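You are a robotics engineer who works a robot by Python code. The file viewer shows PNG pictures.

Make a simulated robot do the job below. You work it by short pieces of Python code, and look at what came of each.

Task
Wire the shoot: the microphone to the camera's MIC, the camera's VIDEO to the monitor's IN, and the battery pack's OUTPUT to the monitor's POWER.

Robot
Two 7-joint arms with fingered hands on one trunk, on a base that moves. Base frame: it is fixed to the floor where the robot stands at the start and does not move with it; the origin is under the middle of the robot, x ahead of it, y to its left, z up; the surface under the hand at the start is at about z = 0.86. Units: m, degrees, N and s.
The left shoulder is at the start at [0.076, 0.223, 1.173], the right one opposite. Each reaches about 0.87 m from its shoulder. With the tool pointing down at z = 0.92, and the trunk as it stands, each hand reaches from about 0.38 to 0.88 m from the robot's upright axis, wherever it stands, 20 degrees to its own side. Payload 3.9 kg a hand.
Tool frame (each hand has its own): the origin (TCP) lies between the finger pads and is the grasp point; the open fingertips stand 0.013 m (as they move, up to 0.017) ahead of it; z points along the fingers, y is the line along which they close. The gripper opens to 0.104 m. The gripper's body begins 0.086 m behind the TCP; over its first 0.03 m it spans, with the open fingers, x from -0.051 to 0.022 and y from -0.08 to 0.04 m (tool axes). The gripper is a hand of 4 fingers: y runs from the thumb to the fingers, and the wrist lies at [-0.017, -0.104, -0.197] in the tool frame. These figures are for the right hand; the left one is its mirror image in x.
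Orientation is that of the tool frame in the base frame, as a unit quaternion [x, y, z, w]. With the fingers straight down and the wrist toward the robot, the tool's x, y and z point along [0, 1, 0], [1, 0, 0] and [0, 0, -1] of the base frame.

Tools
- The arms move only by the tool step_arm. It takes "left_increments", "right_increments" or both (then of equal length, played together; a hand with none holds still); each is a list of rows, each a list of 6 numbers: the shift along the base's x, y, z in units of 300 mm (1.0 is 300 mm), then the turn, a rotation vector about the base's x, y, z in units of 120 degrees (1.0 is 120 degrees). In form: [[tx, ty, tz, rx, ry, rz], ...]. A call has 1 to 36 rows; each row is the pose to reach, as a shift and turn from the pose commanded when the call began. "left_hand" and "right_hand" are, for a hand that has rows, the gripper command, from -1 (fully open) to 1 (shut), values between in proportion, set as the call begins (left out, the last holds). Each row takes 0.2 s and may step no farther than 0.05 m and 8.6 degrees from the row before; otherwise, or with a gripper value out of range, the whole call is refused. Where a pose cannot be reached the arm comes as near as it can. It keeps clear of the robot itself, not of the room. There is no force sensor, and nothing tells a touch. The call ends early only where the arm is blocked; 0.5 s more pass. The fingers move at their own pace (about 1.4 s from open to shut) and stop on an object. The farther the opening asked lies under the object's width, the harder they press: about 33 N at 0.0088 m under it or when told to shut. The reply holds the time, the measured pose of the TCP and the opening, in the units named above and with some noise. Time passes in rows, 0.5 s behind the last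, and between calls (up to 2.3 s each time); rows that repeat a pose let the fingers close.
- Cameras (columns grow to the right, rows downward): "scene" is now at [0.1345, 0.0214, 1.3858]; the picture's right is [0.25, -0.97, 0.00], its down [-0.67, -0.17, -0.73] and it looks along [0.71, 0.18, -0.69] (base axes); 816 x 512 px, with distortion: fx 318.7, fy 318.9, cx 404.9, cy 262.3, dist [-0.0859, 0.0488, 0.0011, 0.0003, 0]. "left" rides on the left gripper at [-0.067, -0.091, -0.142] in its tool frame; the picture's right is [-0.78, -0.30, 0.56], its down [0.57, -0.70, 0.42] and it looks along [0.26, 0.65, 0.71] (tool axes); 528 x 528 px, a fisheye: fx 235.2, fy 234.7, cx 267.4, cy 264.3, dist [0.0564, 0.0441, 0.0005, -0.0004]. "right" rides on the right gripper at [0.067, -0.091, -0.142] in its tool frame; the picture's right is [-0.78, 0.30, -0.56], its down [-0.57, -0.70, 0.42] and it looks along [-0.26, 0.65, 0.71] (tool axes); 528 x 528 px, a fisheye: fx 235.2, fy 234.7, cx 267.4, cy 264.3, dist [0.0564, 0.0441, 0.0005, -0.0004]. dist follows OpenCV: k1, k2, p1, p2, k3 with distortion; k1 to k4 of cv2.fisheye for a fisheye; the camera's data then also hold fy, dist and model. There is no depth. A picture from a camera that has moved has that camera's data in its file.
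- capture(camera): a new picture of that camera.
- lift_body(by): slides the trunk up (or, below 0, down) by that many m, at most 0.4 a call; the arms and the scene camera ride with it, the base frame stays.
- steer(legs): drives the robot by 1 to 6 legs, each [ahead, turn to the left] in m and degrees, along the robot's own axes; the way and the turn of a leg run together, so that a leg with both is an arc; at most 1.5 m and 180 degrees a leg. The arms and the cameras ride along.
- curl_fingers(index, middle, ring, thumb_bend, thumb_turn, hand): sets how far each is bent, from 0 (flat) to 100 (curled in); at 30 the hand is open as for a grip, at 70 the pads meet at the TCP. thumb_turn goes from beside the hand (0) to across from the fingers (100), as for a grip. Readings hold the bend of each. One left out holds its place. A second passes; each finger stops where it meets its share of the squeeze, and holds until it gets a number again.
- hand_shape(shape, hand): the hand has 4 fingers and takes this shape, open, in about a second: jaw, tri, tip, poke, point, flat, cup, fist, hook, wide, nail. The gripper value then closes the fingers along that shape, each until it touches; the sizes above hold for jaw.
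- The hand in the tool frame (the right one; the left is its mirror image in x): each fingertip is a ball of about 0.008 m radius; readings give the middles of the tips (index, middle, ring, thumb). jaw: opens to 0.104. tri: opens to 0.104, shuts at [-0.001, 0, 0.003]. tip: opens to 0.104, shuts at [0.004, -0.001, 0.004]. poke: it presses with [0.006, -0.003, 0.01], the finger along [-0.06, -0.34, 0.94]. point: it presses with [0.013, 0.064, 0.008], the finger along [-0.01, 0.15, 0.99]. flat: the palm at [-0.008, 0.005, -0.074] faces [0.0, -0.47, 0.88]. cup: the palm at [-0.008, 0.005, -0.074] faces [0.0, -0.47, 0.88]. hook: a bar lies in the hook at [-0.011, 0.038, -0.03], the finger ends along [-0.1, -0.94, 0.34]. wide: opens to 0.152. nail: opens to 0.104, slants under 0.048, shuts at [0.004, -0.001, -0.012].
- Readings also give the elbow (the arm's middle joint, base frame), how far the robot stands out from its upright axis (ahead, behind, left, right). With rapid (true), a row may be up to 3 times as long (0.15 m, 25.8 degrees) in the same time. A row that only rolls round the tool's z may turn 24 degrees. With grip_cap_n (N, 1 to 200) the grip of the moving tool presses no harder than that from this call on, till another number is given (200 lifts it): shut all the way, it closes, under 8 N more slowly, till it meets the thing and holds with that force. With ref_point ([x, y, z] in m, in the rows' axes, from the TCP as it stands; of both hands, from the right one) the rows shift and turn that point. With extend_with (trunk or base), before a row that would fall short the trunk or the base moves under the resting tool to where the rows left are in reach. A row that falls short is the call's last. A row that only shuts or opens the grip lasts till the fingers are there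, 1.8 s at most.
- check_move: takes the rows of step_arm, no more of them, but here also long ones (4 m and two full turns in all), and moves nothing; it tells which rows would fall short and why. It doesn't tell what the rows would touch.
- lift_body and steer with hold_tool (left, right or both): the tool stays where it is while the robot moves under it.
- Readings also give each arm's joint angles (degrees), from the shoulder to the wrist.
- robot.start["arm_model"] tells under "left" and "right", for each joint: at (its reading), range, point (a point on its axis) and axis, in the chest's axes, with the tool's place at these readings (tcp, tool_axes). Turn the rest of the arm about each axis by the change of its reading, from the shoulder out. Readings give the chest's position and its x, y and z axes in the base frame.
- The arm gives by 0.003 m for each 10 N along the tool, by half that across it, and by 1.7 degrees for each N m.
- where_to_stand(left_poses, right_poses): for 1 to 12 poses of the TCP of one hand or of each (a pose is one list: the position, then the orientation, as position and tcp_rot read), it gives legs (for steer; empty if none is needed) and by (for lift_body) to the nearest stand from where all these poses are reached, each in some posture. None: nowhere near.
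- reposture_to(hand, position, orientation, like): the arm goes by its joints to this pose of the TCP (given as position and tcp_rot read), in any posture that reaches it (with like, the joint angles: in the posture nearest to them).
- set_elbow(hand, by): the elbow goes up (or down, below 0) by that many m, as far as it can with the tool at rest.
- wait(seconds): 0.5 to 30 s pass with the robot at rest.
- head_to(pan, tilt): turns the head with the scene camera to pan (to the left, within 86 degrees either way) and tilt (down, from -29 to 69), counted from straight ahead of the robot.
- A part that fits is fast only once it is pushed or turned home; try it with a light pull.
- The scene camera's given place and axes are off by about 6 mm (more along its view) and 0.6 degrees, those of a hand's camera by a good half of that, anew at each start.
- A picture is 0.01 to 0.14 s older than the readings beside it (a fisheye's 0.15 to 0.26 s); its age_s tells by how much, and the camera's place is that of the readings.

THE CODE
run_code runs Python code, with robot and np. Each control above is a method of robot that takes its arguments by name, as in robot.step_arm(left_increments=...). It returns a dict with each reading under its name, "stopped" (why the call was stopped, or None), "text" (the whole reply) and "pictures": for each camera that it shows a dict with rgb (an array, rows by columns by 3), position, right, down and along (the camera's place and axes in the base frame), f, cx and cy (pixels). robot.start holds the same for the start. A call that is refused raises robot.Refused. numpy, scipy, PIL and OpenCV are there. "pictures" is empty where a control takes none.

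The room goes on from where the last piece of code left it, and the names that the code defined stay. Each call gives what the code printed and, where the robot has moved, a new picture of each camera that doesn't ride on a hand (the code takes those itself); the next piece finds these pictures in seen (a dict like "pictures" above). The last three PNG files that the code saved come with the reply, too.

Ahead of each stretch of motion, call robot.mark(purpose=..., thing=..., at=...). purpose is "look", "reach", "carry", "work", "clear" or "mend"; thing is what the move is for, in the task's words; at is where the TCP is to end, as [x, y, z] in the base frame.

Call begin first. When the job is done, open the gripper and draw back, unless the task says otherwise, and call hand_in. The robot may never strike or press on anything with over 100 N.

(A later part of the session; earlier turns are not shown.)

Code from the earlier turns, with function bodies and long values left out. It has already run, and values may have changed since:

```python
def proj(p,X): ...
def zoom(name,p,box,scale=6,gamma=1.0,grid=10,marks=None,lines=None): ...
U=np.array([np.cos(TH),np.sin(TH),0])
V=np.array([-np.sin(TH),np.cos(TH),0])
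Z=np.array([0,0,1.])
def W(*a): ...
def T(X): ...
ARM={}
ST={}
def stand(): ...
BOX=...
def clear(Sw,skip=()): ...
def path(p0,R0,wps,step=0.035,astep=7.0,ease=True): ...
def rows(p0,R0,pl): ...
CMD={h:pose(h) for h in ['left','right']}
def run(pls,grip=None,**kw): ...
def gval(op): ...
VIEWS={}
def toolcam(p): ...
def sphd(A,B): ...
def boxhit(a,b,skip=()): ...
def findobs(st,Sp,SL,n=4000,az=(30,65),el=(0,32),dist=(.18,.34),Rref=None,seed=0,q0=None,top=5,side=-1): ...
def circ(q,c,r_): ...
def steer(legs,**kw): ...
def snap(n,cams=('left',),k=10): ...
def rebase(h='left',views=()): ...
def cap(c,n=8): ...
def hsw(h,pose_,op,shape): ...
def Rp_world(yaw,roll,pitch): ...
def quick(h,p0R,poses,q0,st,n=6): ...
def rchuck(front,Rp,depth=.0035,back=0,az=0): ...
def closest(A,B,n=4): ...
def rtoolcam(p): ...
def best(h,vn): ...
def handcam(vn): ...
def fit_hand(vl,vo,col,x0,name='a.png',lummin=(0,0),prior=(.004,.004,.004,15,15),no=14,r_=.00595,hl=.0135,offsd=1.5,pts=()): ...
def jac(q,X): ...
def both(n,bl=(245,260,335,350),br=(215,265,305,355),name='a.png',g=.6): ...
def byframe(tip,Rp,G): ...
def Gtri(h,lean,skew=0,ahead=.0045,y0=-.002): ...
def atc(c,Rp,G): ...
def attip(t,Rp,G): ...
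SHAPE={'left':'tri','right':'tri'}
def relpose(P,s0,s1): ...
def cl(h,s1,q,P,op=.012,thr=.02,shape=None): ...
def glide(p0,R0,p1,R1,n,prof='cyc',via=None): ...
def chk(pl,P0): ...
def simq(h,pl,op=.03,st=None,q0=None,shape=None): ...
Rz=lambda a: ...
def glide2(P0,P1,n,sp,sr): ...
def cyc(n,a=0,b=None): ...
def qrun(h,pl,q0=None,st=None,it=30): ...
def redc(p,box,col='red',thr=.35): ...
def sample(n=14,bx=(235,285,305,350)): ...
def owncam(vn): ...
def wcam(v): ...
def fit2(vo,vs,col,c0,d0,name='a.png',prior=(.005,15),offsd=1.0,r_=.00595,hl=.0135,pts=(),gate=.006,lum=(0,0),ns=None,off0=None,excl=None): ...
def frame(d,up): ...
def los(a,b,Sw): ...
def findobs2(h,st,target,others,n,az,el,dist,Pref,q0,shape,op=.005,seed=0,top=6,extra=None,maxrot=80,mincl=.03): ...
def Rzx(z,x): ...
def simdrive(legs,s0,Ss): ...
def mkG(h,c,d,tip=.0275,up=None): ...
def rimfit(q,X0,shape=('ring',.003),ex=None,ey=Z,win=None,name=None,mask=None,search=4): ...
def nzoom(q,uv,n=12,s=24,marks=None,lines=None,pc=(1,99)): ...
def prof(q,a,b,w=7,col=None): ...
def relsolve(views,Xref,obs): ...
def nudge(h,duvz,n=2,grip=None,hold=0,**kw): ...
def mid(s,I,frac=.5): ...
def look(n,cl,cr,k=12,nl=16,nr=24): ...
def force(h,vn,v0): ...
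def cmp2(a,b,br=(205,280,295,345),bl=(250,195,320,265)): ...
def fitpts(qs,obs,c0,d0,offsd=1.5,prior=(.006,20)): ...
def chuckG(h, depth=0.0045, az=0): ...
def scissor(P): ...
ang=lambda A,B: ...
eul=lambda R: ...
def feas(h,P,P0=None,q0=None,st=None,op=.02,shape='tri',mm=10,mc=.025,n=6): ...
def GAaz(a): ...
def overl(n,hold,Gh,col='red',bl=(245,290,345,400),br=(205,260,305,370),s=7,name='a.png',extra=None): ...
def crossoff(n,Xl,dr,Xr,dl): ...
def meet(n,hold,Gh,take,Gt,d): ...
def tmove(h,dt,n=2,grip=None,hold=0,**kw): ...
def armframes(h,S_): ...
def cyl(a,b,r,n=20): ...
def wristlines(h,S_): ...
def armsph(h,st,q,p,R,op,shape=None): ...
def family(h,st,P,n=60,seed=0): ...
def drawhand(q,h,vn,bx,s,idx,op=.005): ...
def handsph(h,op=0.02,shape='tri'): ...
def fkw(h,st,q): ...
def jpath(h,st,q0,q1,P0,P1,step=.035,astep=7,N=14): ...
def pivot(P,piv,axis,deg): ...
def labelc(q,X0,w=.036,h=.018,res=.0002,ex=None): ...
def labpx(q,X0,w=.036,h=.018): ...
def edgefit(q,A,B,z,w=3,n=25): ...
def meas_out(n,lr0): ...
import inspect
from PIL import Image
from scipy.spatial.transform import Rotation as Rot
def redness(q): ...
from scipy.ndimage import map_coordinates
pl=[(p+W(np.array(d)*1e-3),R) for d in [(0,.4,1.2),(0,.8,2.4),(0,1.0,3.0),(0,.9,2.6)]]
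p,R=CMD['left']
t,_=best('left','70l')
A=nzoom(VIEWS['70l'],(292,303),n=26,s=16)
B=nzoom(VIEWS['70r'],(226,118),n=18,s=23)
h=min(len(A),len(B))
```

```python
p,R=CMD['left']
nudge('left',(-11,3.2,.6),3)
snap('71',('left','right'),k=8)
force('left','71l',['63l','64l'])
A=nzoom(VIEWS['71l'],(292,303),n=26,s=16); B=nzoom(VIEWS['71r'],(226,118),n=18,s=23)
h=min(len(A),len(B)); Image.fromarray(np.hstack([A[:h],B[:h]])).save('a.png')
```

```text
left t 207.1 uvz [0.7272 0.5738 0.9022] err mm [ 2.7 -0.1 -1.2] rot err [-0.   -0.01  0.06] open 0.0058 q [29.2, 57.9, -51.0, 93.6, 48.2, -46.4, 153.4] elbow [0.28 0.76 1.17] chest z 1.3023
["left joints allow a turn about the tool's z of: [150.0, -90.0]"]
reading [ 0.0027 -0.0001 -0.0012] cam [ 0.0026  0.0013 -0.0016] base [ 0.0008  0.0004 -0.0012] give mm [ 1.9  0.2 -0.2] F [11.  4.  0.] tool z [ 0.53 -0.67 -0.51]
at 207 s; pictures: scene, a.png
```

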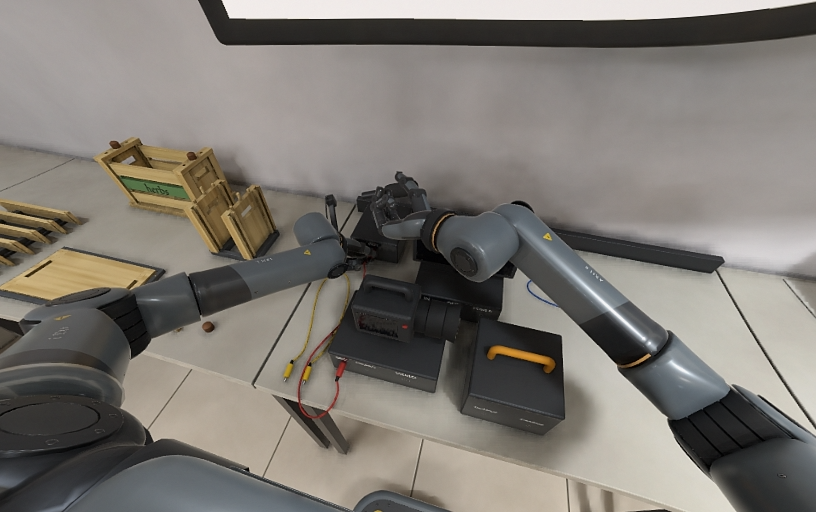

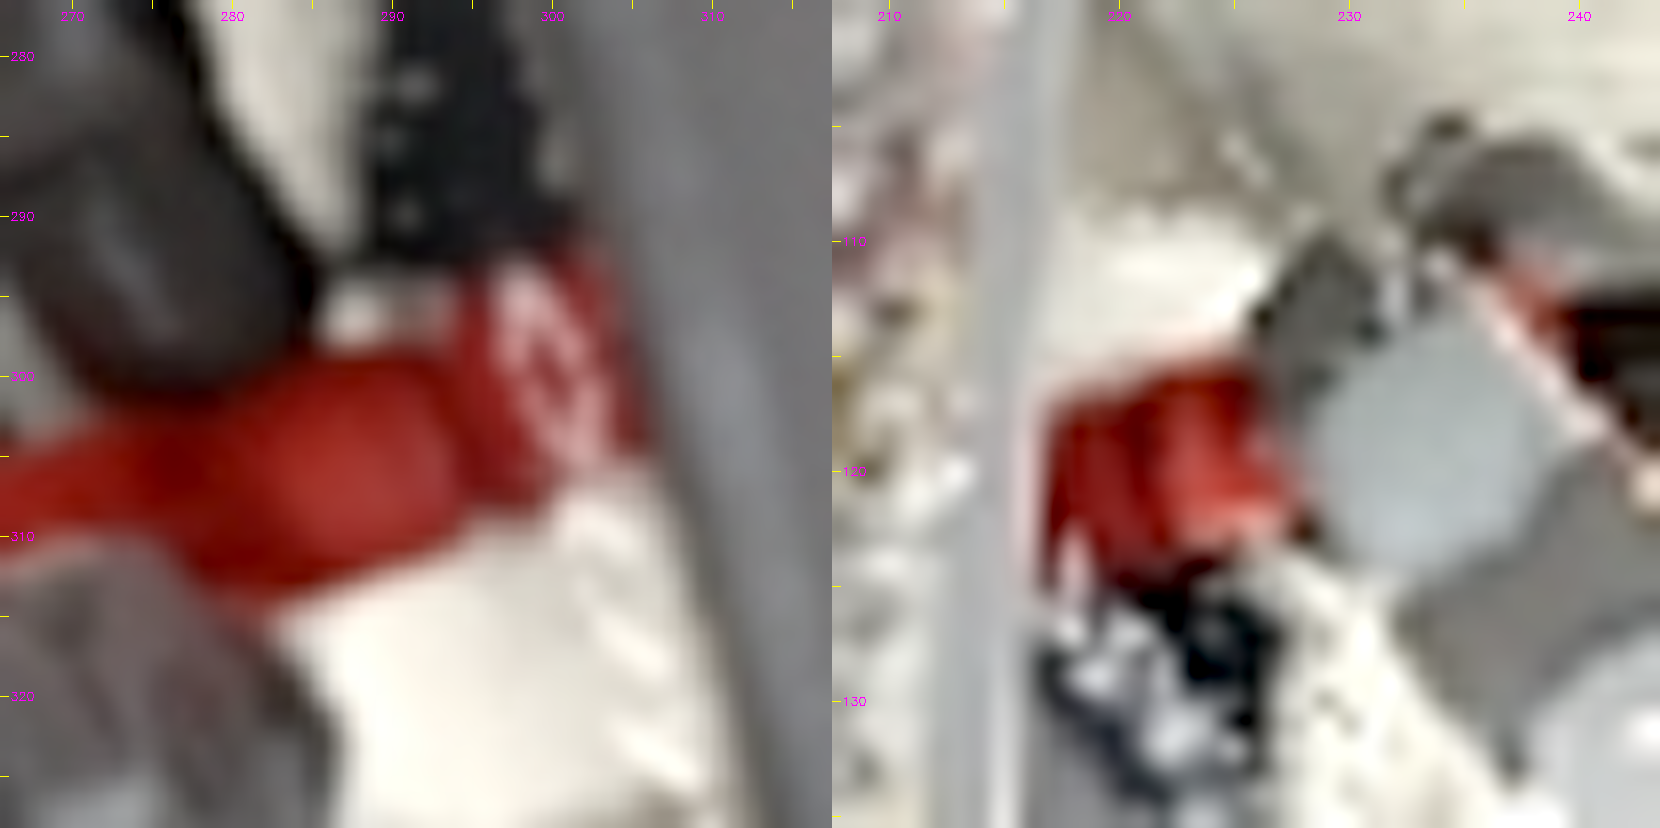

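```python
snap('71',('scene',),k=10)
print(BOX)
def boxlines(b,z0=.861):
    if len(b)==5: u0,u1,v0,v1,z1=b
    else: u0,u1,v0,v1,z0,z1=b
    L=[]
    def seg(a,b): return np.array([W(*(np.array(a)*(1-t)+np.array(b)*t)) for t in np.linspace(0,1,8)])
    c=[(u0,v0),(u1,v0),(u1,v1),(u0,v1)]
    for i in range(4):
        a,b_=c[i],c[(i+1)%4]
        L+=[seg((*a,z1),(*b_,z1)),seg((*a,z0),(*b_,z0)),seg((*a,z0),(*a,z1))]
    return L
q=VIEWS['71s']
zoom('a.png',q,(320,220,580,440),5,.5)
zoom('b.png',VIEWS['71r'],(150,0,480,200),4,.5)
zoom('c.png',VIEWS['57r'],(0,0,528,528),2,.5);
```

```text
{'cam': [0.431, 0.585, 0.343, 0.559, 0.861, 0.933], 'cambody': [0.464, 0.548, 0.403, 0.507, 0.948, 1.047], 'camhandle': [0.496, 0.514, 0.413, 0.497, 1.04, 1.078], 'lens': [0.466, 0.546, 0.315, 0.41, 0.957, 1.036], 'bat': [0.405, 0.56, 0.128, 0.284, 0.861, 0.968], 'bathandle': [0.474, 0.491, 0.155, 0.26, 0.967, 1.004], 'mon': [0.616, 0.77, 0.237, 0.44, 0.861, 0.933], 'screen': [0.683, 0.706, 0.224, 0.45, 0.955, 1.104], 'mic': [0.744, 0.868, 0.51, 0.633, 0.861, 0.933], 'mictop': [0.77, 0.87, 0.49, 0.62, 1.0, 1.08], 'table': [0.348, 0.96, -1.2, 1.5, 0.831, 0.861], 'rail': [0.922, 0.96, -0.36, 0.68, 0.87, 0.92], 'wall': [0.96, 1.1, -1.5, 1.5, 0, 2], 'crate': [0.62, 0.8, 0.865, 1.05, 0.87, 1.03]}
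at 207 s; pictures: a.png, b.png, c.png
```

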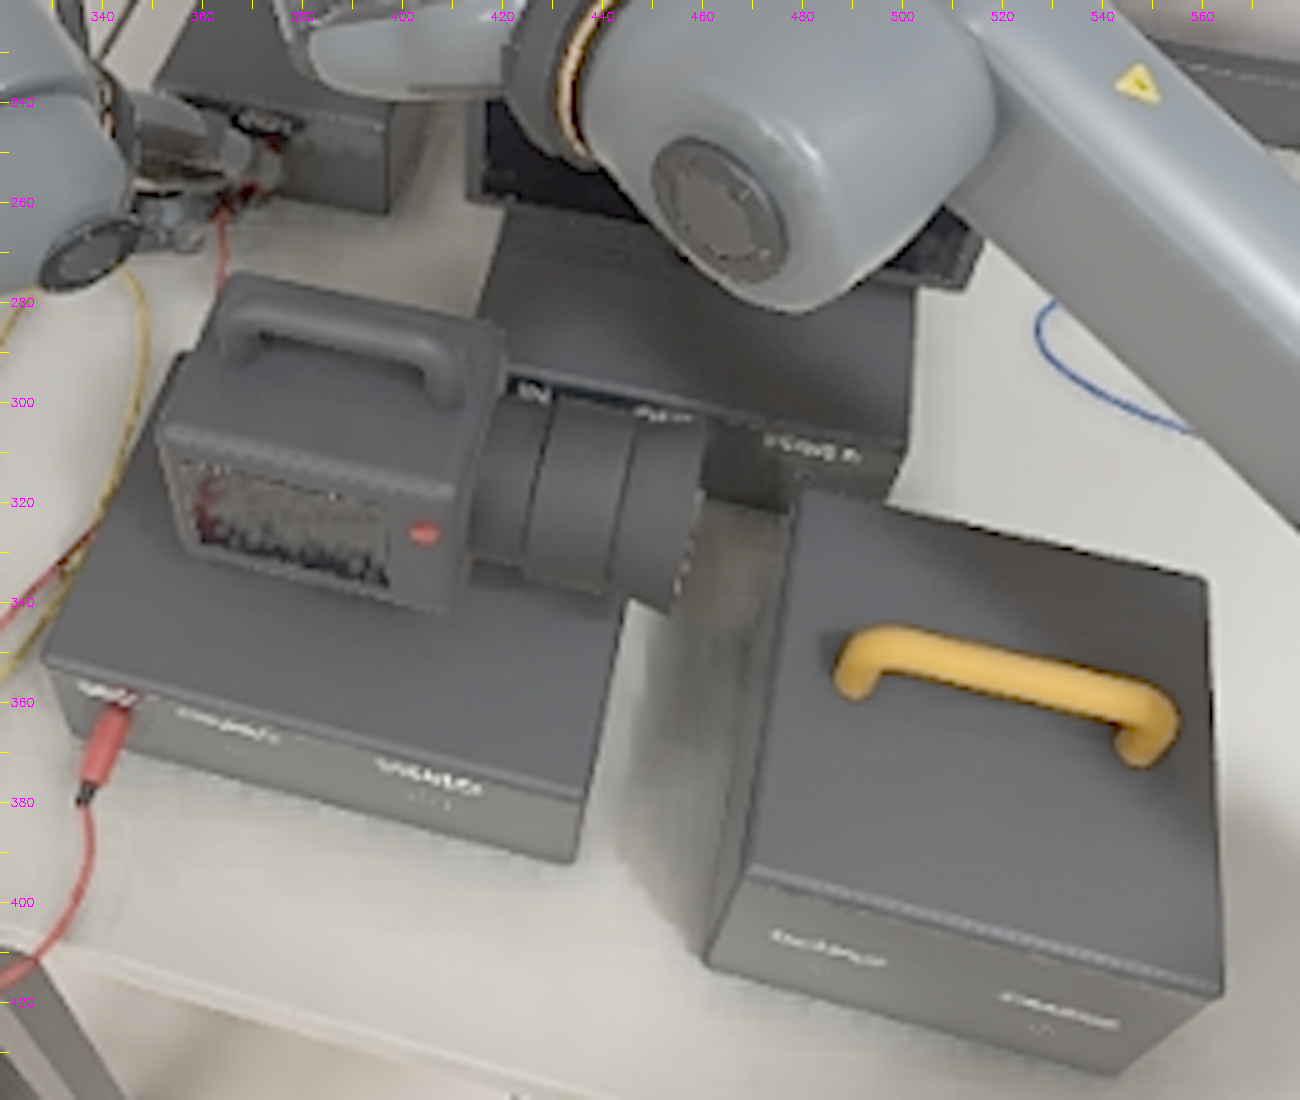

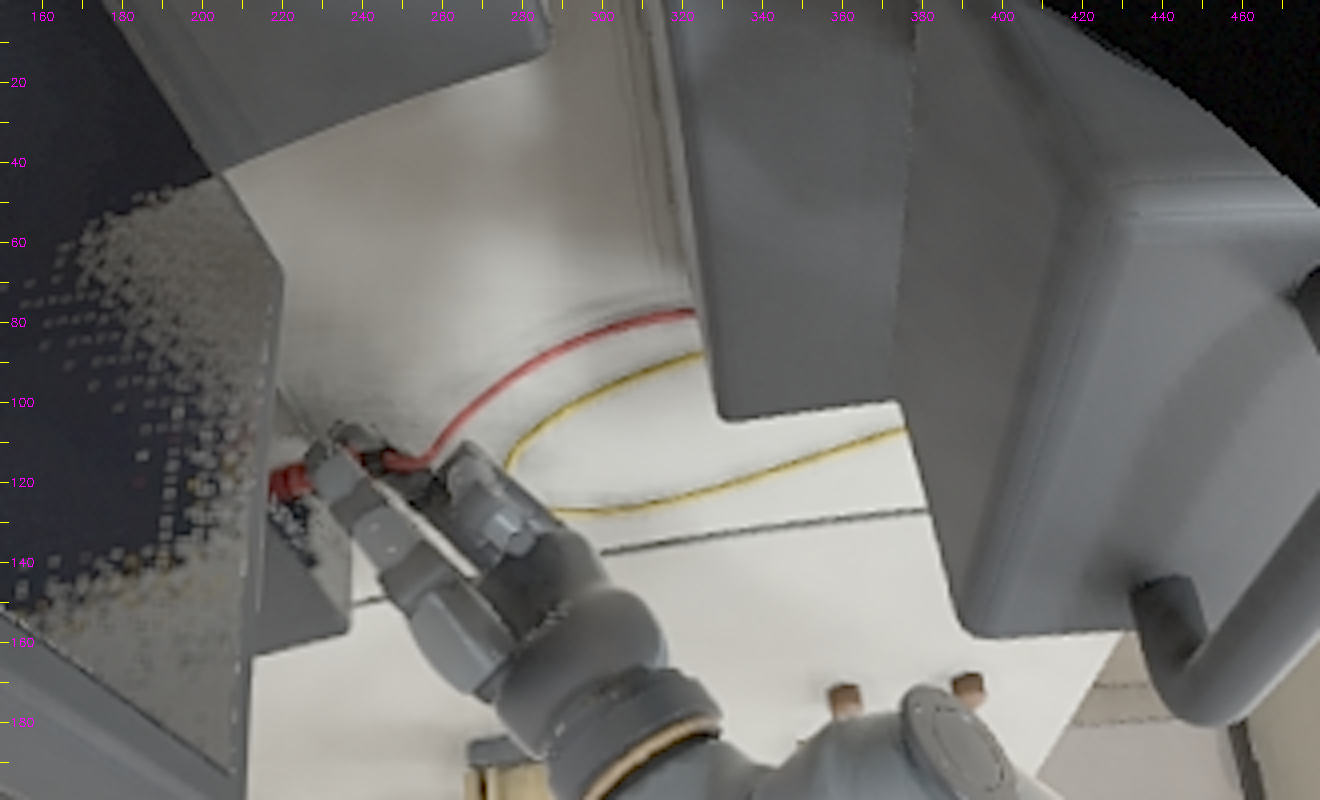

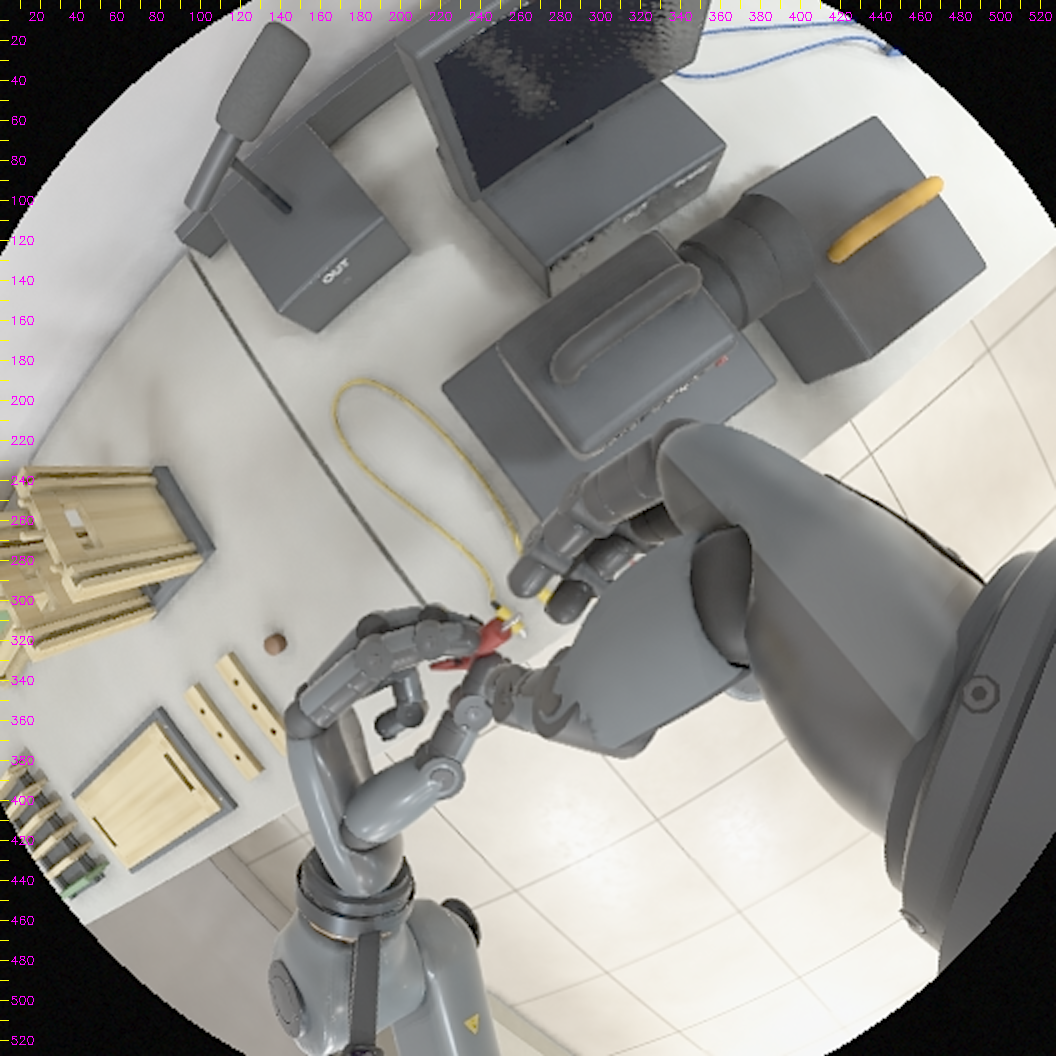

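```python
print(SHAPE); print(U,V, W(0,0,0))
```

```text
{'left': 'tri', 'right': 'tri'}
[ 0.96901573 -0.24699901  0.        ] [0.24699901 0.96901573 0.        ] [0. 0. 0.]
at 207 s; pictures: none, as the robot has not moved
```

```python
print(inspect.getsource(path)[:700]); print(ARM['right']['rng'].round().tolist(), ARM['left']['rng'].round().tolist())
print(T(CMD['right'][0]),[T(CMD['right'][1][:,i]).round(2) for i in range(3)])
# screen measurement: overlay in 57r, 53r, 71r
def bl(k):
    b=BOX[k];return boxlines(b)
ims=[]
for vn,bx in [('57r',(180,0,400,160)),('53r',(0,0,528,528))]:
    q=handcam(vn);ims.append(zoom(None,q,bx,4 if vn=='57r' else 2,.5,lines=[proj(q,l) for k in('screen','mon','cam','bat') for l in bl(k)]))
Image.fromarray(ims[0]).save('a.png');Image.fromarray(ims[1]).save('b.png')
Rtop=np.stack([V,U,-Z],1)
for du in(0,.05,.1):
    P=(W(.6945+du,.337,1.075),Rtop);r=feas('right',P,op=.023,mc=-1);print(du,r[0],r[1].round(),cl('right',stand(),r[1],P,.03))
```

```text
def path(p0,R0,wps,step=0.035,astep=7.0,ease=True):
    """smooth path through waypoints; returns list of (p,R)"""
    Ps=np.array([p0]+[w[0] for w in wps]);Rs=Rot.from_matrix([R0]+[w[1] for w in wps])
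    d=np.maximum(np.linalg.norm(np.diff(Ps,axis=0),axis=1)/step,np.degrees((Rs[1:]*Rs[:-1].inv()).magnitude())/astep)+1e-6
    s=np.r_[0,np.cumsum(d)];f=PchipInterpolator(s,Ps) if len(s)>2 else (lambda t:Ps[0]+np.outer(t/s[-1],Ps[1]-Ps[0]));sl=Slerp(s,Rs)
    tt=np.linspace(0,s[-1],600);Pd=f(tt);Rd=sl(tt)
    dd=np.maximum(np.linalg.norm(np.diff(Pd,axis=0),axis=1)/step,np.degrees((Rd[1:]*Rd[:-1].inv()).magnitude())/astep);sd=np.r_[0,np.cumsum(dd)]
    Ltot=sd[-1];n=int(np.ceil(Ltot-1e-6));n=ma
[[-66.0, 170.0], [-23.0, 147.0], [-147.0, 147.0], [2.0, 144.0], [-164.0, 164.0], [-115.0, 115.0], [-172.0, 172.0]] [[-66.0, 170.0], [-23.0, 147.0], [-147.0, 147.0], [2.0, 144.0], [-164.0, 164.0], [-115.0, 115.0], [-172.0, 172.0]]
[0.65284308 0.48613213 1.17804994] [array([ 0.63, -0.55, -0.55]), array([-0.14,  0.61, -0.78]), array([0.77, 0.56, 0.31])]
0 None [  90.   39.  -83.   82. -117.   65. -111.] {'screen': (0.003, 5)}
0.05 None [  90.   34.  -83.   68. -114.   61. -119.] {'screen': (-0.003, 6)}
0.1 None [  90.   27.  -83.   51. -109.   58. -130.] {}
at 207 s; pictures: a.png, b.png
```

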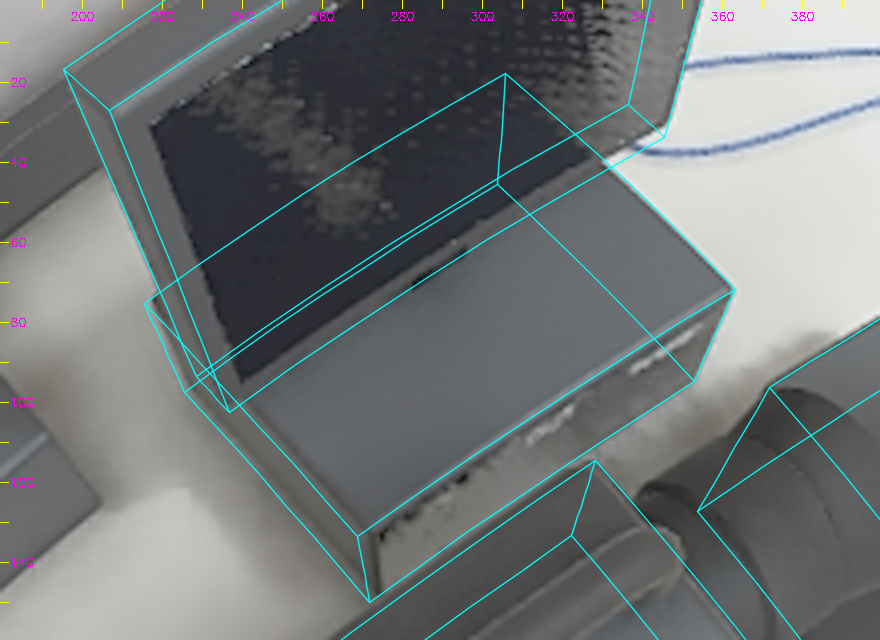

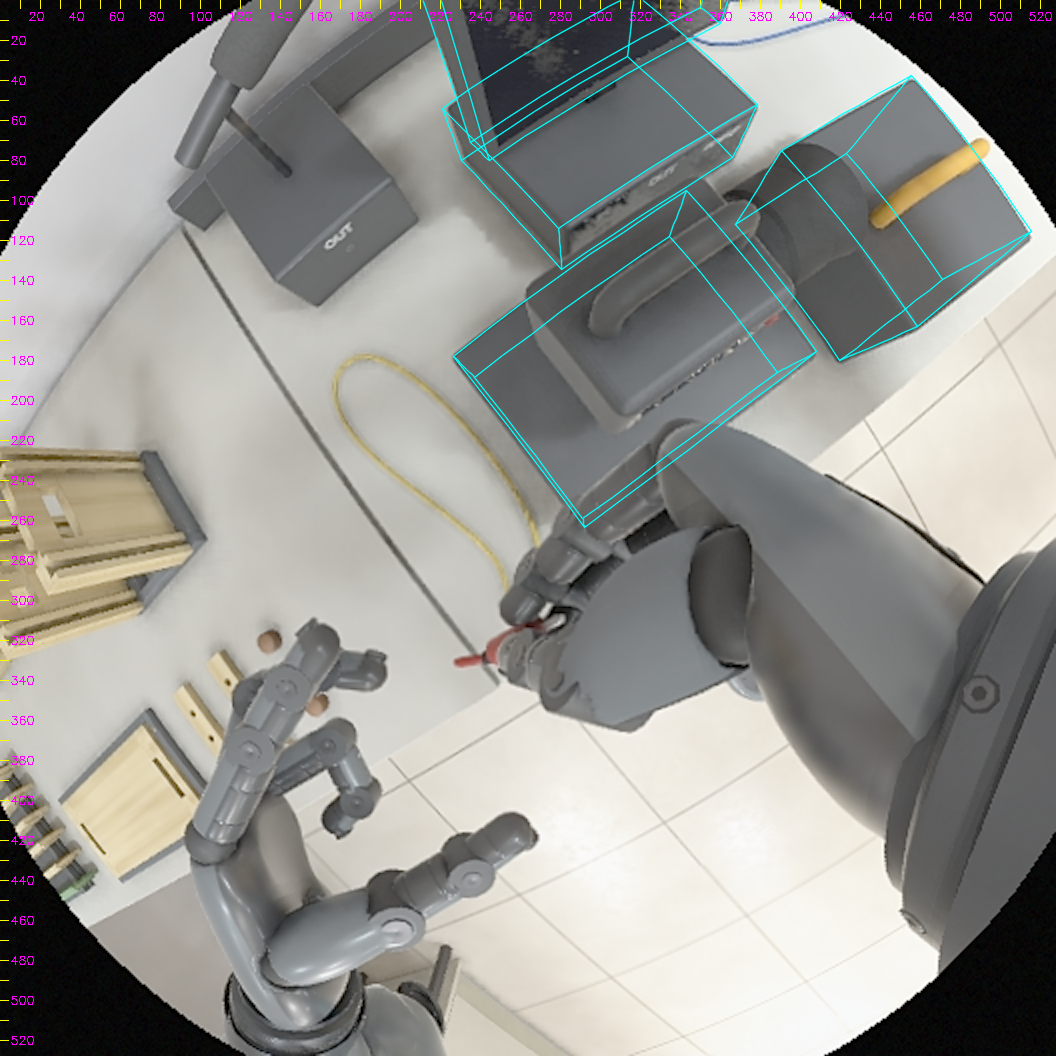

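```python
for du in(0,.05,.1):
    P=(W(.6945+du,.337,1.082),Rtop);r=feas('left',P,op=.023,mc=-1);print(du,r[0],r[1].round(),cl('left',stand(),r[1],P,.03))
print(handsph('right',.022).round(3))
print(ST['right_fingertips'],ST['left_fingertips'])
zoom('a.png',VIEWS['71s'],(480,200,816,400),4,.7);
```

```text
0 None [ 100.   48. -105.  107.   58.  -58.   95.] {'screen': (0.003, 5), 'cabinet': (-0.018, 41)}
0.05 None [ 100.   43. -106.   94.   63.  -53.   89.] {'screen': (-0.003, 6), 'cabinet': (-0.014, 41)}
0.1 None [  98.   36. -105.   80.   69.  -50.   79.] {'cabinet': (0.003, 41)}
[[ 0.008  0.019  0.003  0.008]
 [ 0.009  0.028 -0.014  0.01 ]
 [ 0.01   0.036 -0.034  0.012]
 [ 0.012  0.03  -0.052  0.011]
 [ 0.012  0.028 -0.076  0.014]
 [ 0.001 -0.019  0.002  0.009]
 [ 0.001 -0.028 -0.018  0.011]
 [ 0.    -0.033 -0.045  0.015]
 [ 0.    -0.035 -0.07   0.017]
 [ 0.    -0.035 -0.09   0.018]
 [-0.011  0.019  0.004  0.008]
 [-0.011  0.028 -0.014  0.01 ]
 [-0.011  0.036 -0.034  0.012]
 [-0.011  0.03  -0.052  0.011]
 [-0.011  0.028 -0.076  0.014]
 [-0.033  0.025 -0.04   0.01 ]
 [-0.032  0.    -0.044  0.01 ]
 [-0.03  -0.004 -0.063  0.009]
 [-0.034  0.025 -0.058  0.01 ]
 [-0.034  0.024 -0.078  0.013]
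 [ 0.002 -0.005 -0.087  0.021]
 [-0.03  -0.005 -0.087  0.021]
 [ 0.    -0.03  -0.105  0.023]
 [-0.028 -0.03  -0.105  0.026]
 [-0.015 -0.055 -0.125  0.034]
 [-0.017 -0.072 -0.153  0.036]
 [-0.017 -0.104 -0.197  0.038]
 [ 0.07  -0.097 -0.149  0.022]
 [ 0.04  -0.085 -0.148  0.012]]
[[0.0086, 0.0215, 0.004], [-0.0113, 0.0212, 0.0045], [-0.0301, -0.0078, -0.0545], [-0.0004, -0.0225, 0.0033]] [[-0.0077, 0.012, 0.003], [0.0115, 0.0088, 0.0039], [0.0305, -0.004, -0.0639], [0.0022, -0.0097, 0.0022]]
at 207 s; pictures: a.png
```

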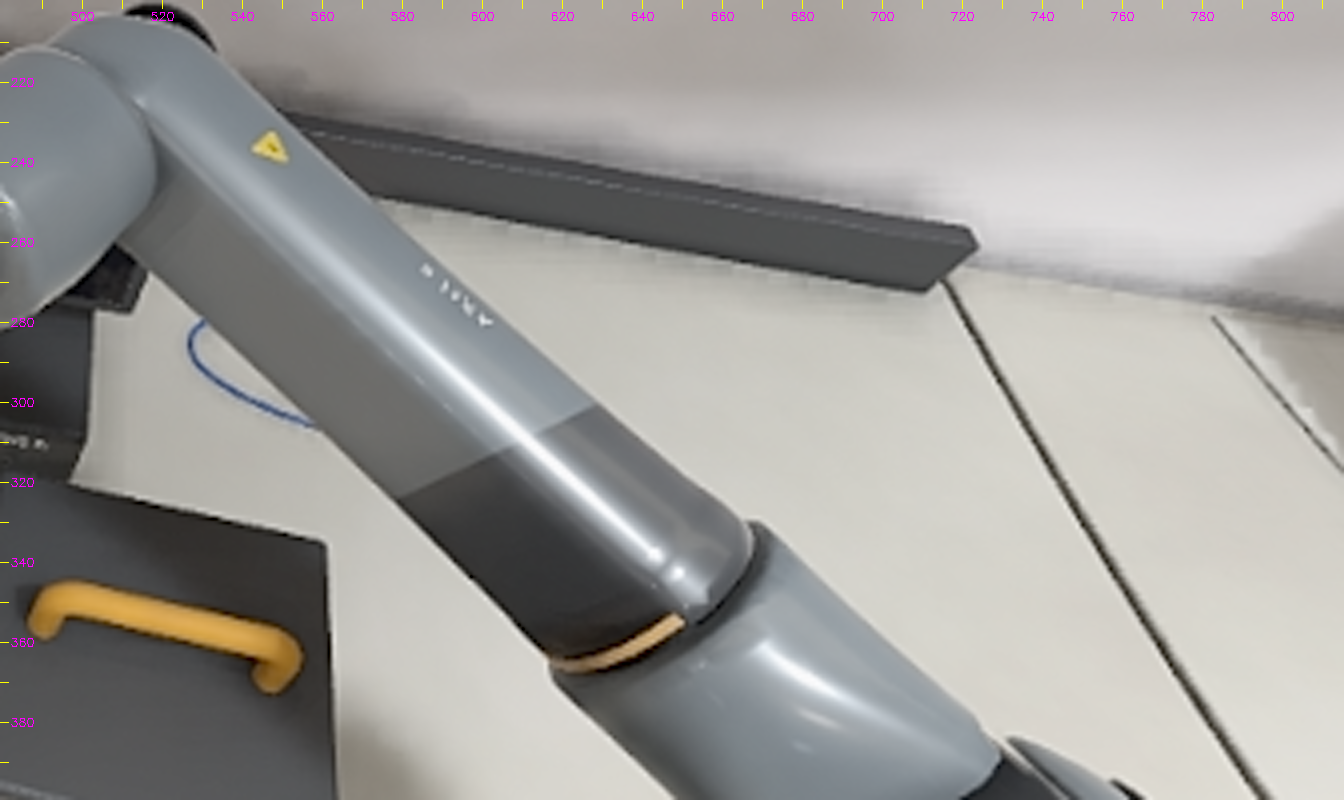

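```python
p,R=CMD['left'];zt=R[:,2]
wps=[(p-0.035*zt,R),(W(.665,.645,.99),R)]
pl=[(p,R),(p,R)]+[(p-0.004*zt,R),(p-0.012*zt,R)]+path(p-0.012*zt,R,wps,step=.025)
simq('left',pl,op=.023);print(chk(pl,CMD['left']))
robot.mark(purpose='clear',thing='red plug in microphone OUT',at=list(pl[-1][0]))
run({'left':pl},{'left':gval(.023)})
snap('72',('left','right'),k=8)
q=VIEWS['72l'];uv=proj(q,W(.735,.572,.897))[0]
A=nzoom(q,uv,n=35,s=12); B=nzoom(VIEWS['72r'],(232,118),n=28,s=15)
h=min(len(A),len(B)); Image.fromarray(np.hstack([A[:h],B[:h]])).save('a.png')
```

```text
left 11 rows err 0.0000 margin 18 q [ 21.  83. -43. 113.  62. -43. 152.] elbow [0.22 0.82 1.27] {'mic': (0.001, 0, 0), 'table': (0.013, 0, 10)}
(np.float64(0.022), np.float64(0.0))
left t 210.5 uvz [0.6637 0.6449 0.9889] err mm [-1.3 -0.1 -1.1] rot err [ 0.01  0.04 -0.09] open 0.0221 q [19.7, 82.4, -41.2, 113.2, 62.2, -44.4, 151.7] elbow [0.22 0.82 1.26] chest z 1.3029
["left joints allow a turn about the tool's z of: [360.0, -110.0]"]
at 211 s; pictures: scene, a.png
```

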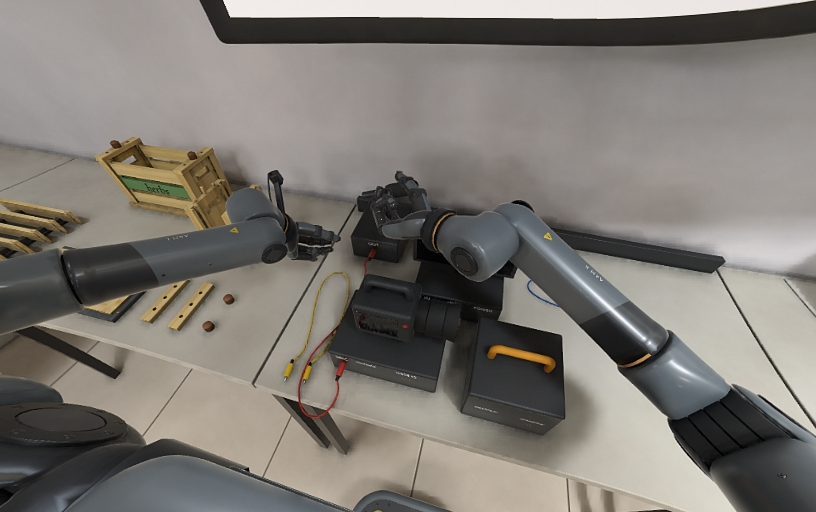

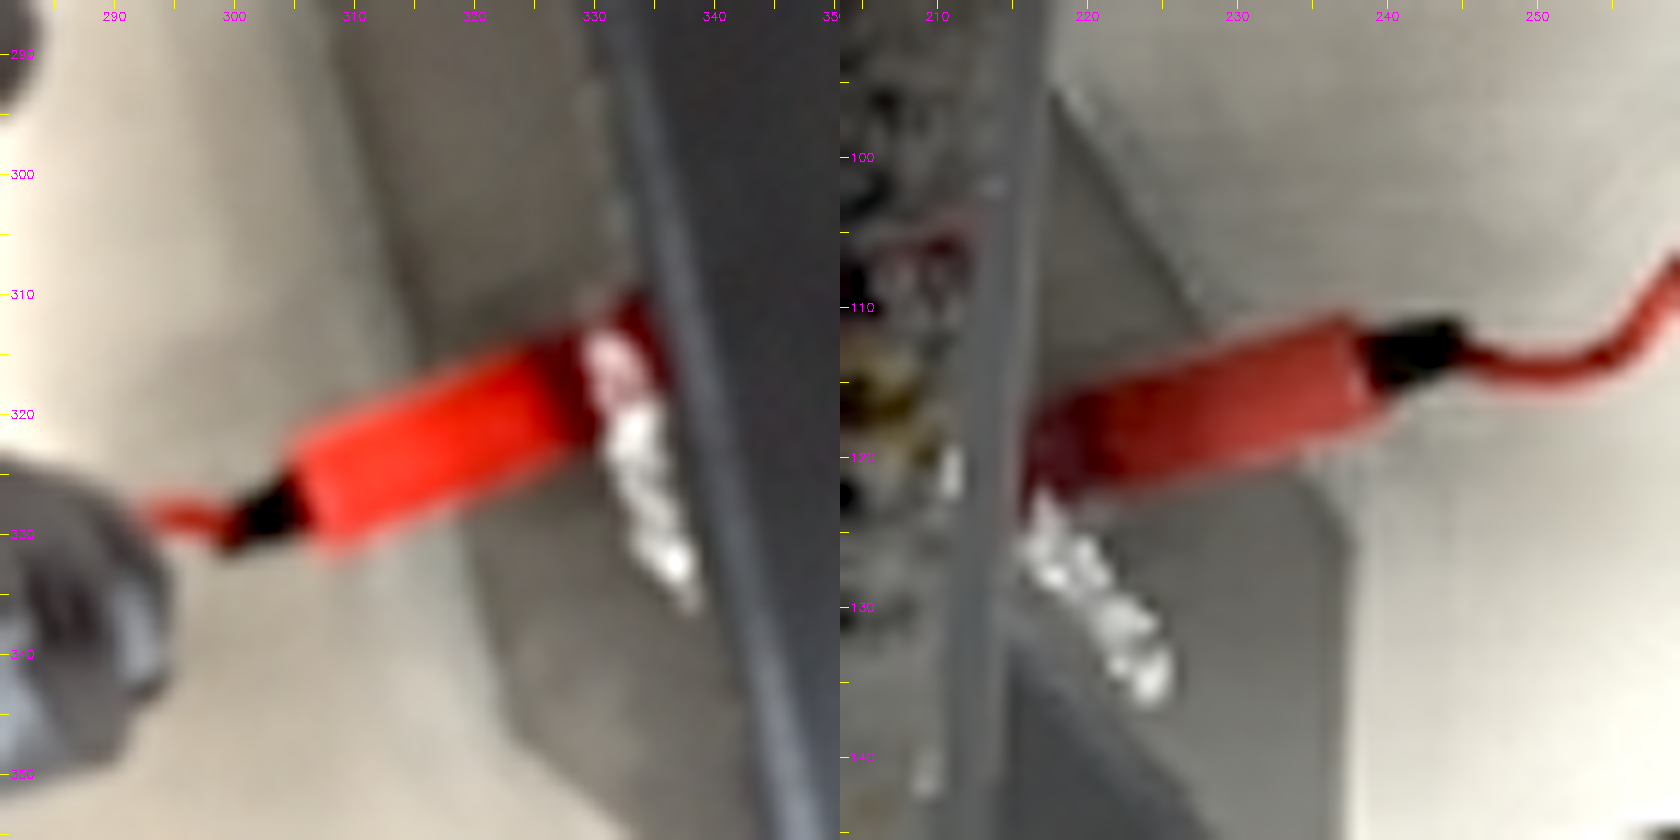

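```python
p,R=CMD['right']
print(np.degrees(Rot.from_matrix(Rtop@R.T).magnitude()),T(Rot.from_matrix(Rtop@R.T).as_rotvec()))
for roll in (0,10):
    Rg=Rot.from_rotvec(U*np.radians(roll)).as_matrix()@Rtop
    Ph=(W(.6945,.337,1.128),Rg)
    pl=path(p,R,[(W(.68,.39,1.17),Rot.from_rotvec(Rot.from_matrix(Rg@R.T).as_rotvec()*.6).as_matrix()@R),Ph],step=.035,astep=8)
    S_,q=simq('right',pl,op=.05);print(chk(pl,CMD['right']),T(Rg[:,2]).round(2))
    print([round(clear(s)['cabinet'][0],3) for s in S_])
    r=robot.check_move(right_increments=rows(p,R,pl));print(r['text'][:600])
```

```text
179.35831377480332 [-2.05212356 -1.4806734   1.84275778]
right 25 rows err 0.0001 margin 38 q [  92.   41.  -79.   82. -114.   70. -115.] elbow [0.43 0.02 1.37] {'screen': (0.021, 23, 10), 'cabinet': (0.021, 23, 35)}
(np.float64(0.008), np.float64(7.7)) [ 0.  0. -1.]
[np.float64(0.184), np.float64(0.181), np.float64(0.171), np.float64(0.161), np.float64(0.15), np.float64(0.139), np.float64(0.128), np.float64(0.116), np.float64(0.105), np.float64(0.094), np.float64(0.083), np.float64(0.073), np.float64(0.064), np.float64(0.055), np.float64(0.048), np.float64(0.043), np.float64(0.039), np.float64(0.032), np.float64(0.028), np.float64(0.026), np.float64(0.025), np.float64(0.024), np.float64(0.022), np.float64(0.021), np.float64(0.021)]
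every row is in reach
right fingertips at the last pose, as now bent (base frame): [[0.78, 0.158, 1.124], [0.775, 0.139, 1.124], [0.744, 0.127, 1.182], [0.736, 0.16, 1.125]]
right 24 rows err 0.0001 margin 37 q [  87.   46.  -75.   86. -113.   63. -112.] elbow [ 0.42 -0.01  1.35] {'screen': (0.02, 21, 10)}
(np.float64(0.009), np.float64(7.7)) [ 0.    0.17 -0.98]
[np.float64(0.184), np.float64(0.183), np.float64(0.174), np.float64(0.165), np.float64(0.155), np.float64(0.145), np.float64(0.135), np.float64(0.125), np.float64(0.115), np.float64(0.104), np.float64(0.094), np.float64(0.085), np.float64(0.076), np.float64(0.068), np.float64(0.062), np.float64(0.058), np.float64(0.053), np.float64(0.048), np.float64(0.044), np.float64(0.042), np.float64(0.041), np.float64(0.039), np.float64(0.039), np.float64(0.038)]
every row is in reach
right fingertips at the last pose, as now bent (base frame): [[0.781, 0.159, 1.125], [0.776, 0.14, 1.122], [0.741, 0.119, 1.176], [0.737, 0.161, 1.125]]
at 211 s; pictures: scene
```

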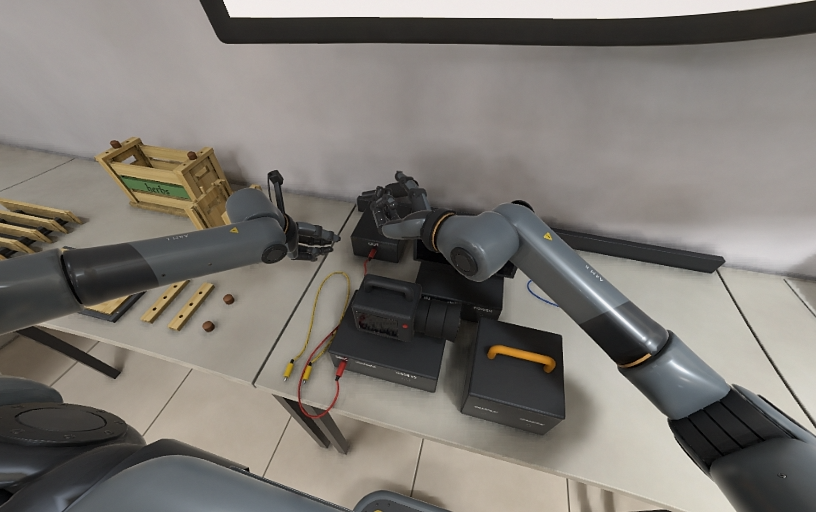

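```python
Rg=Rot.from_rotvec(U*np.radians(12)).as_matrix()@Rtop
p,R=CMD['right']
Ph=(W(.6945,.338,1.122),Rg)
pl=path(p,R,[(W(.68,.39,1.165),Rot.from_rotvec(Rot.from_matrix(Rg@R.T).as_rotvec()*.6).as_matrix()@R),Ph],step=.035,astep=8.3)
S_,q=simq('right',pl,op=.05);print(chk(pl,CMD['right']))
robot.mark(purpose='reach',thing='monitor (shift it back to free its IN)',at=list(W(.6945,.338,1.084)))
run({'right':pl},{'right':gval(.05)})
snap('73',('left','right','scene'),k=6)
q=handcam('73r');zoom('a.png',q,(0,0,528,528),2,.5,lines=[proj(q,l) for k in('screen','mon') for l in bl(k)]);
```

```text
right 23 rows err 0.0001 margin 37 q [  86.   47.  -75.   87. -113.   60. -112.] elbow [ 0.42 -0.02  1.35] {'screen': (0.016, 20, 10)}
(np.float64(0.009), np.float64(8.0))
right t 215.5 uvz [0.6959 0.3386 1.1216] err mm [ 1.4  0.6 -0.4] rot err [-0.01  0.31 -0.29] open 0.0494 q [84.3, 46.3, -72.5, 86.1, -114.0, 62.0, -112.5] elbow [ 0.42 -0.01  1.34] chest z 1.3029
["right joints allow a turn about the tool's z of: [110.0, -30.0]"]
at 216 s; pictures: scene, a.png
```

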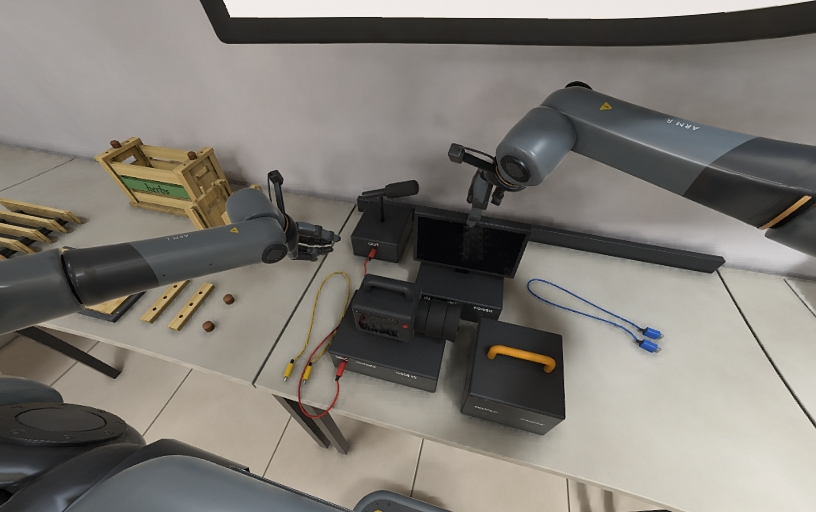

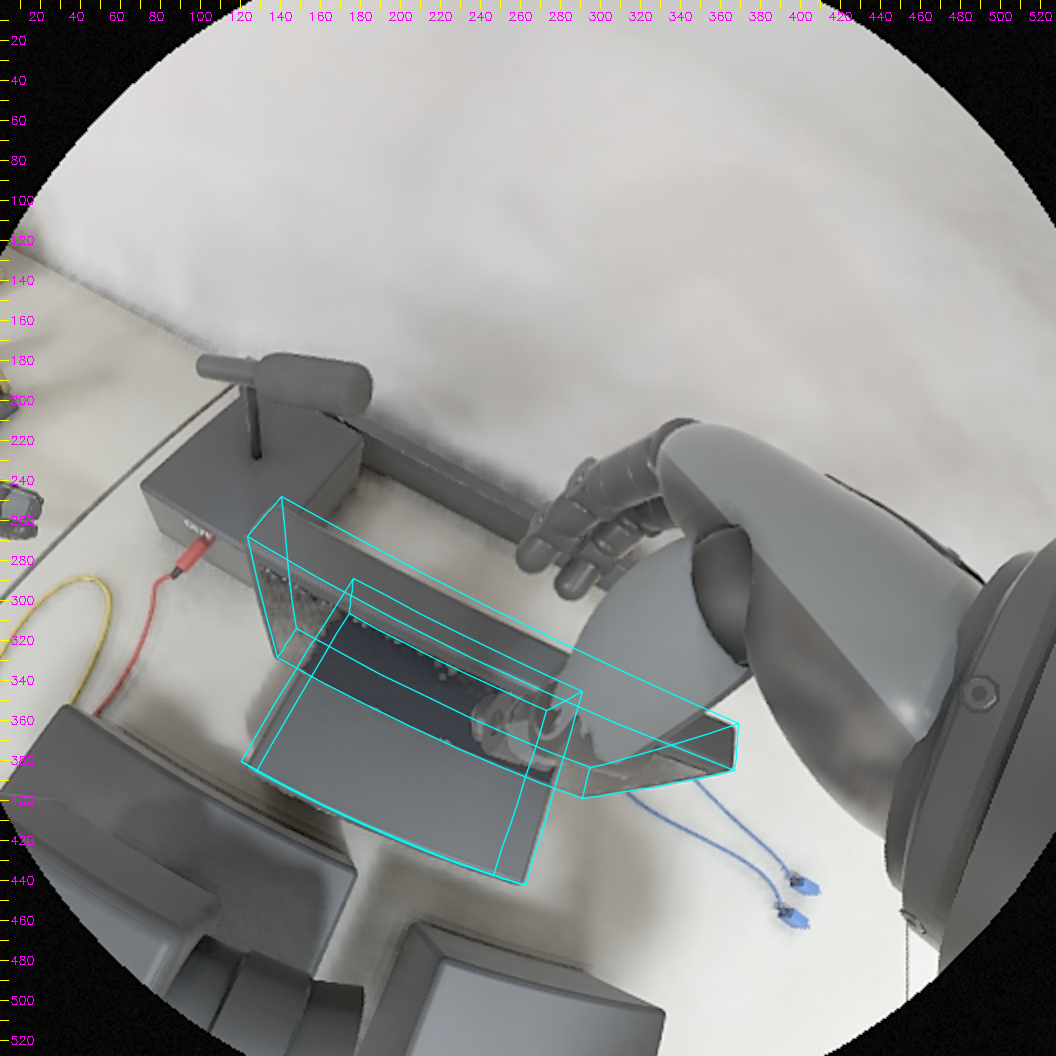

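```python
p,R=CMD['right']
pg=W(.6945,.338,1.084)
pl=glide(p,R,pg,R,3,'trap')
run({'right':pl})
snap('74',('right',),k=4)
run({'right':[(pg,R)]},{'right':1.0},grip_cap_n=33)
snap('75',('left','right','scene'),k=6)
print(ST['right_fingertips'])
force('right','75r',['73r','74r'])
q=handcam('75r');zoom('a.png',q,(100,180,400,460),3,.5,lines=[proj(q,l) for k in('screen','mon') for l in bl(k)]);
```

```text
right t 216.6 uvz [0.696  0.3383 1.0852] err mm [1.5 0.3 1.2] rot err [-0.01  0.31 -0.29] open 0.0494 q [81.7, 45.0, -74.5, 85.8, -117.3, 59.1, -110.6] elbow [ 0.42 -0.02  1.32] chest z 1.303
["right joints allow a turn about the tool's z of: [110.0, -30.0]"]
right t 218.3 uvz [0.696  0.3374 1.0835] err mm [ 1.5 -0.6 -0.5] rot err [-0.17  0.29 -0.29] open 0.0185 q [81.7, 45.0, -74.5, 85.9, -117.3, 59.1, -110.5] elbow [ 0.42 -0.02  1.32] chest z 1.3029
["right joints allow a turn about the tool's z of: [110.0, -30.0]"]
[[0.0081, 0.0142, 0.0039], [-0.0117, 0.0147, 0.0033], [-0.0301, -0.007, -0.0562], [-0.0007, -0.0203, 0.0032]]
reading [ 0.0015 -0.0006 -0.0005] cam [0.0019 0.0006 0.    ] base [0.0019 0.0004 0.0004] give mm [-0.2 -0.4 -0.6] F [-1. -3. -2.] tool z [-0.    0.21 -0.98]
at 218 s; pictures: scene, a.png
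```

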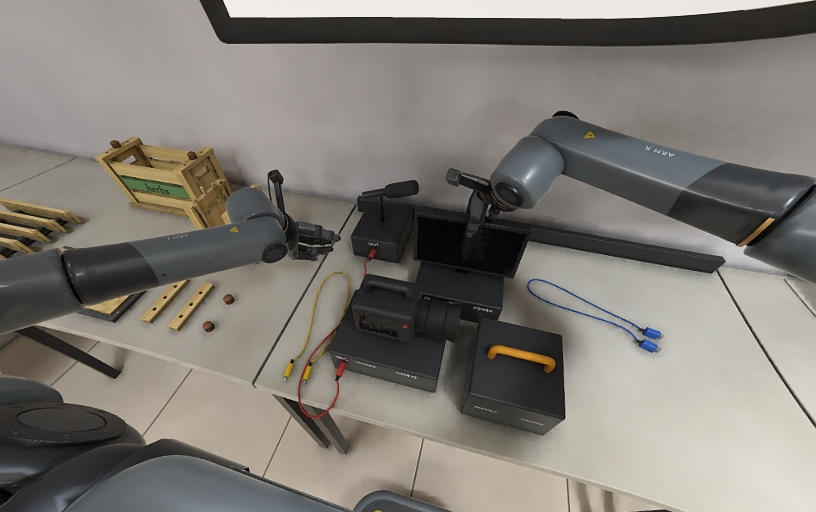

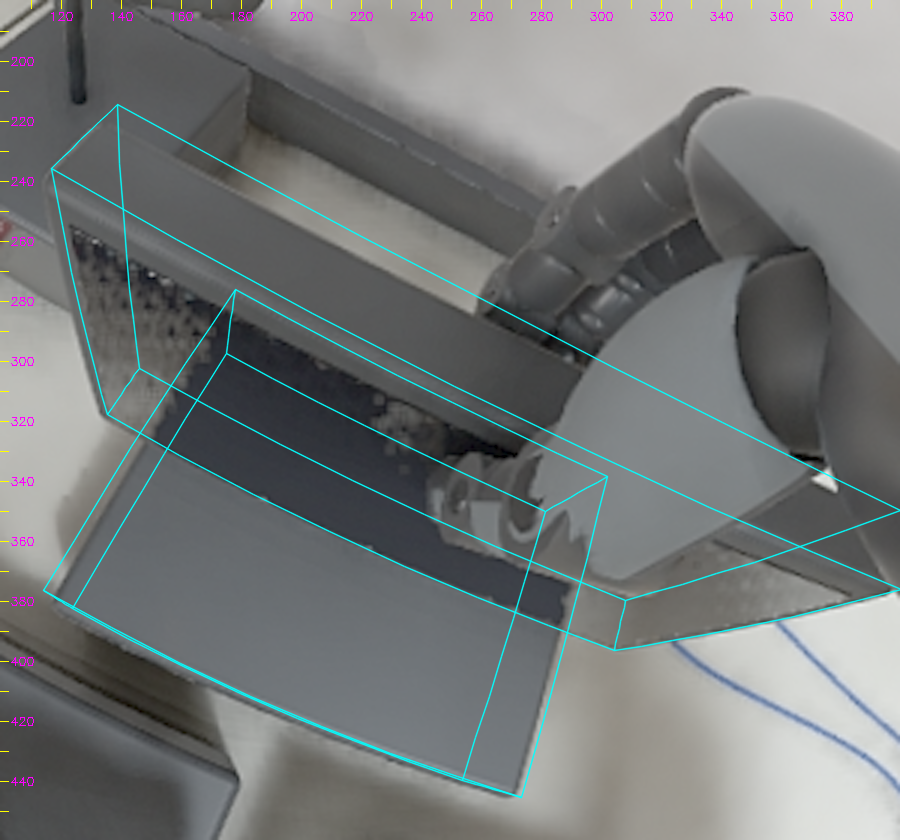

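```python
robot.mark(purpose='carry',thing='monitor (shift it back to free its IN)',at=list(W(.7845,.338,1.084)))
nudge('right',(0,0,14),4)
snap('76',('left','right','scene'),k=8)
print(ST['right_fingertips'])
force('right','76r',['73r','74r','75r'])
A=zoom(None,VIEWS['75s'],(405,195,545,335),6,.5);B=zoom(None,VIEWS['76s'],(405,195,545,335),6,.5)
Image.fromarray(np.hstack([A,B])).save('a.png')
A=zoom(None,VIEWS['75r'],(100,190,380,460),3,.5);B=zoom(None,VIEWS['76r'],(100,190,380,460),3,.5)
Image.fromarray(np.hstack([A,B])).save('b.png')
```

```text
right t 219.5 uvz [0.6972 0.3378 1.0863] err mm [  2.7  -0.2 -11.7] rot err [-0.17  0.29 -0.29] open 0.0139 q [82.0, 45.4, -74.4, 86.7, -117.2, 59.8, -110.2] elbow [ 0.42 -0.02  1.32] chest z 1.3027
["right joints allow a turn about the tool's z of: [110.0, -30.0]"]
[[0.0081, 0.0142, 0.0039], [-0.0117, 0.0147, 0.0033], [-0.03, -0.0051, -0.064], [-0.001, -0.0183, 0.0026]]
reading [ 0.0027 -0.0002 -0.0117] cam [ 0.0016 -0.0005 -0.0121] base [0.0018 0.0003 0.0002] give mm [  0.3  -0.6 -12.1] F [  2. -12. -42.] tool z [-0.    0.21 -0.98]
at 219 s; pictures: scene, a.png, b.png
```

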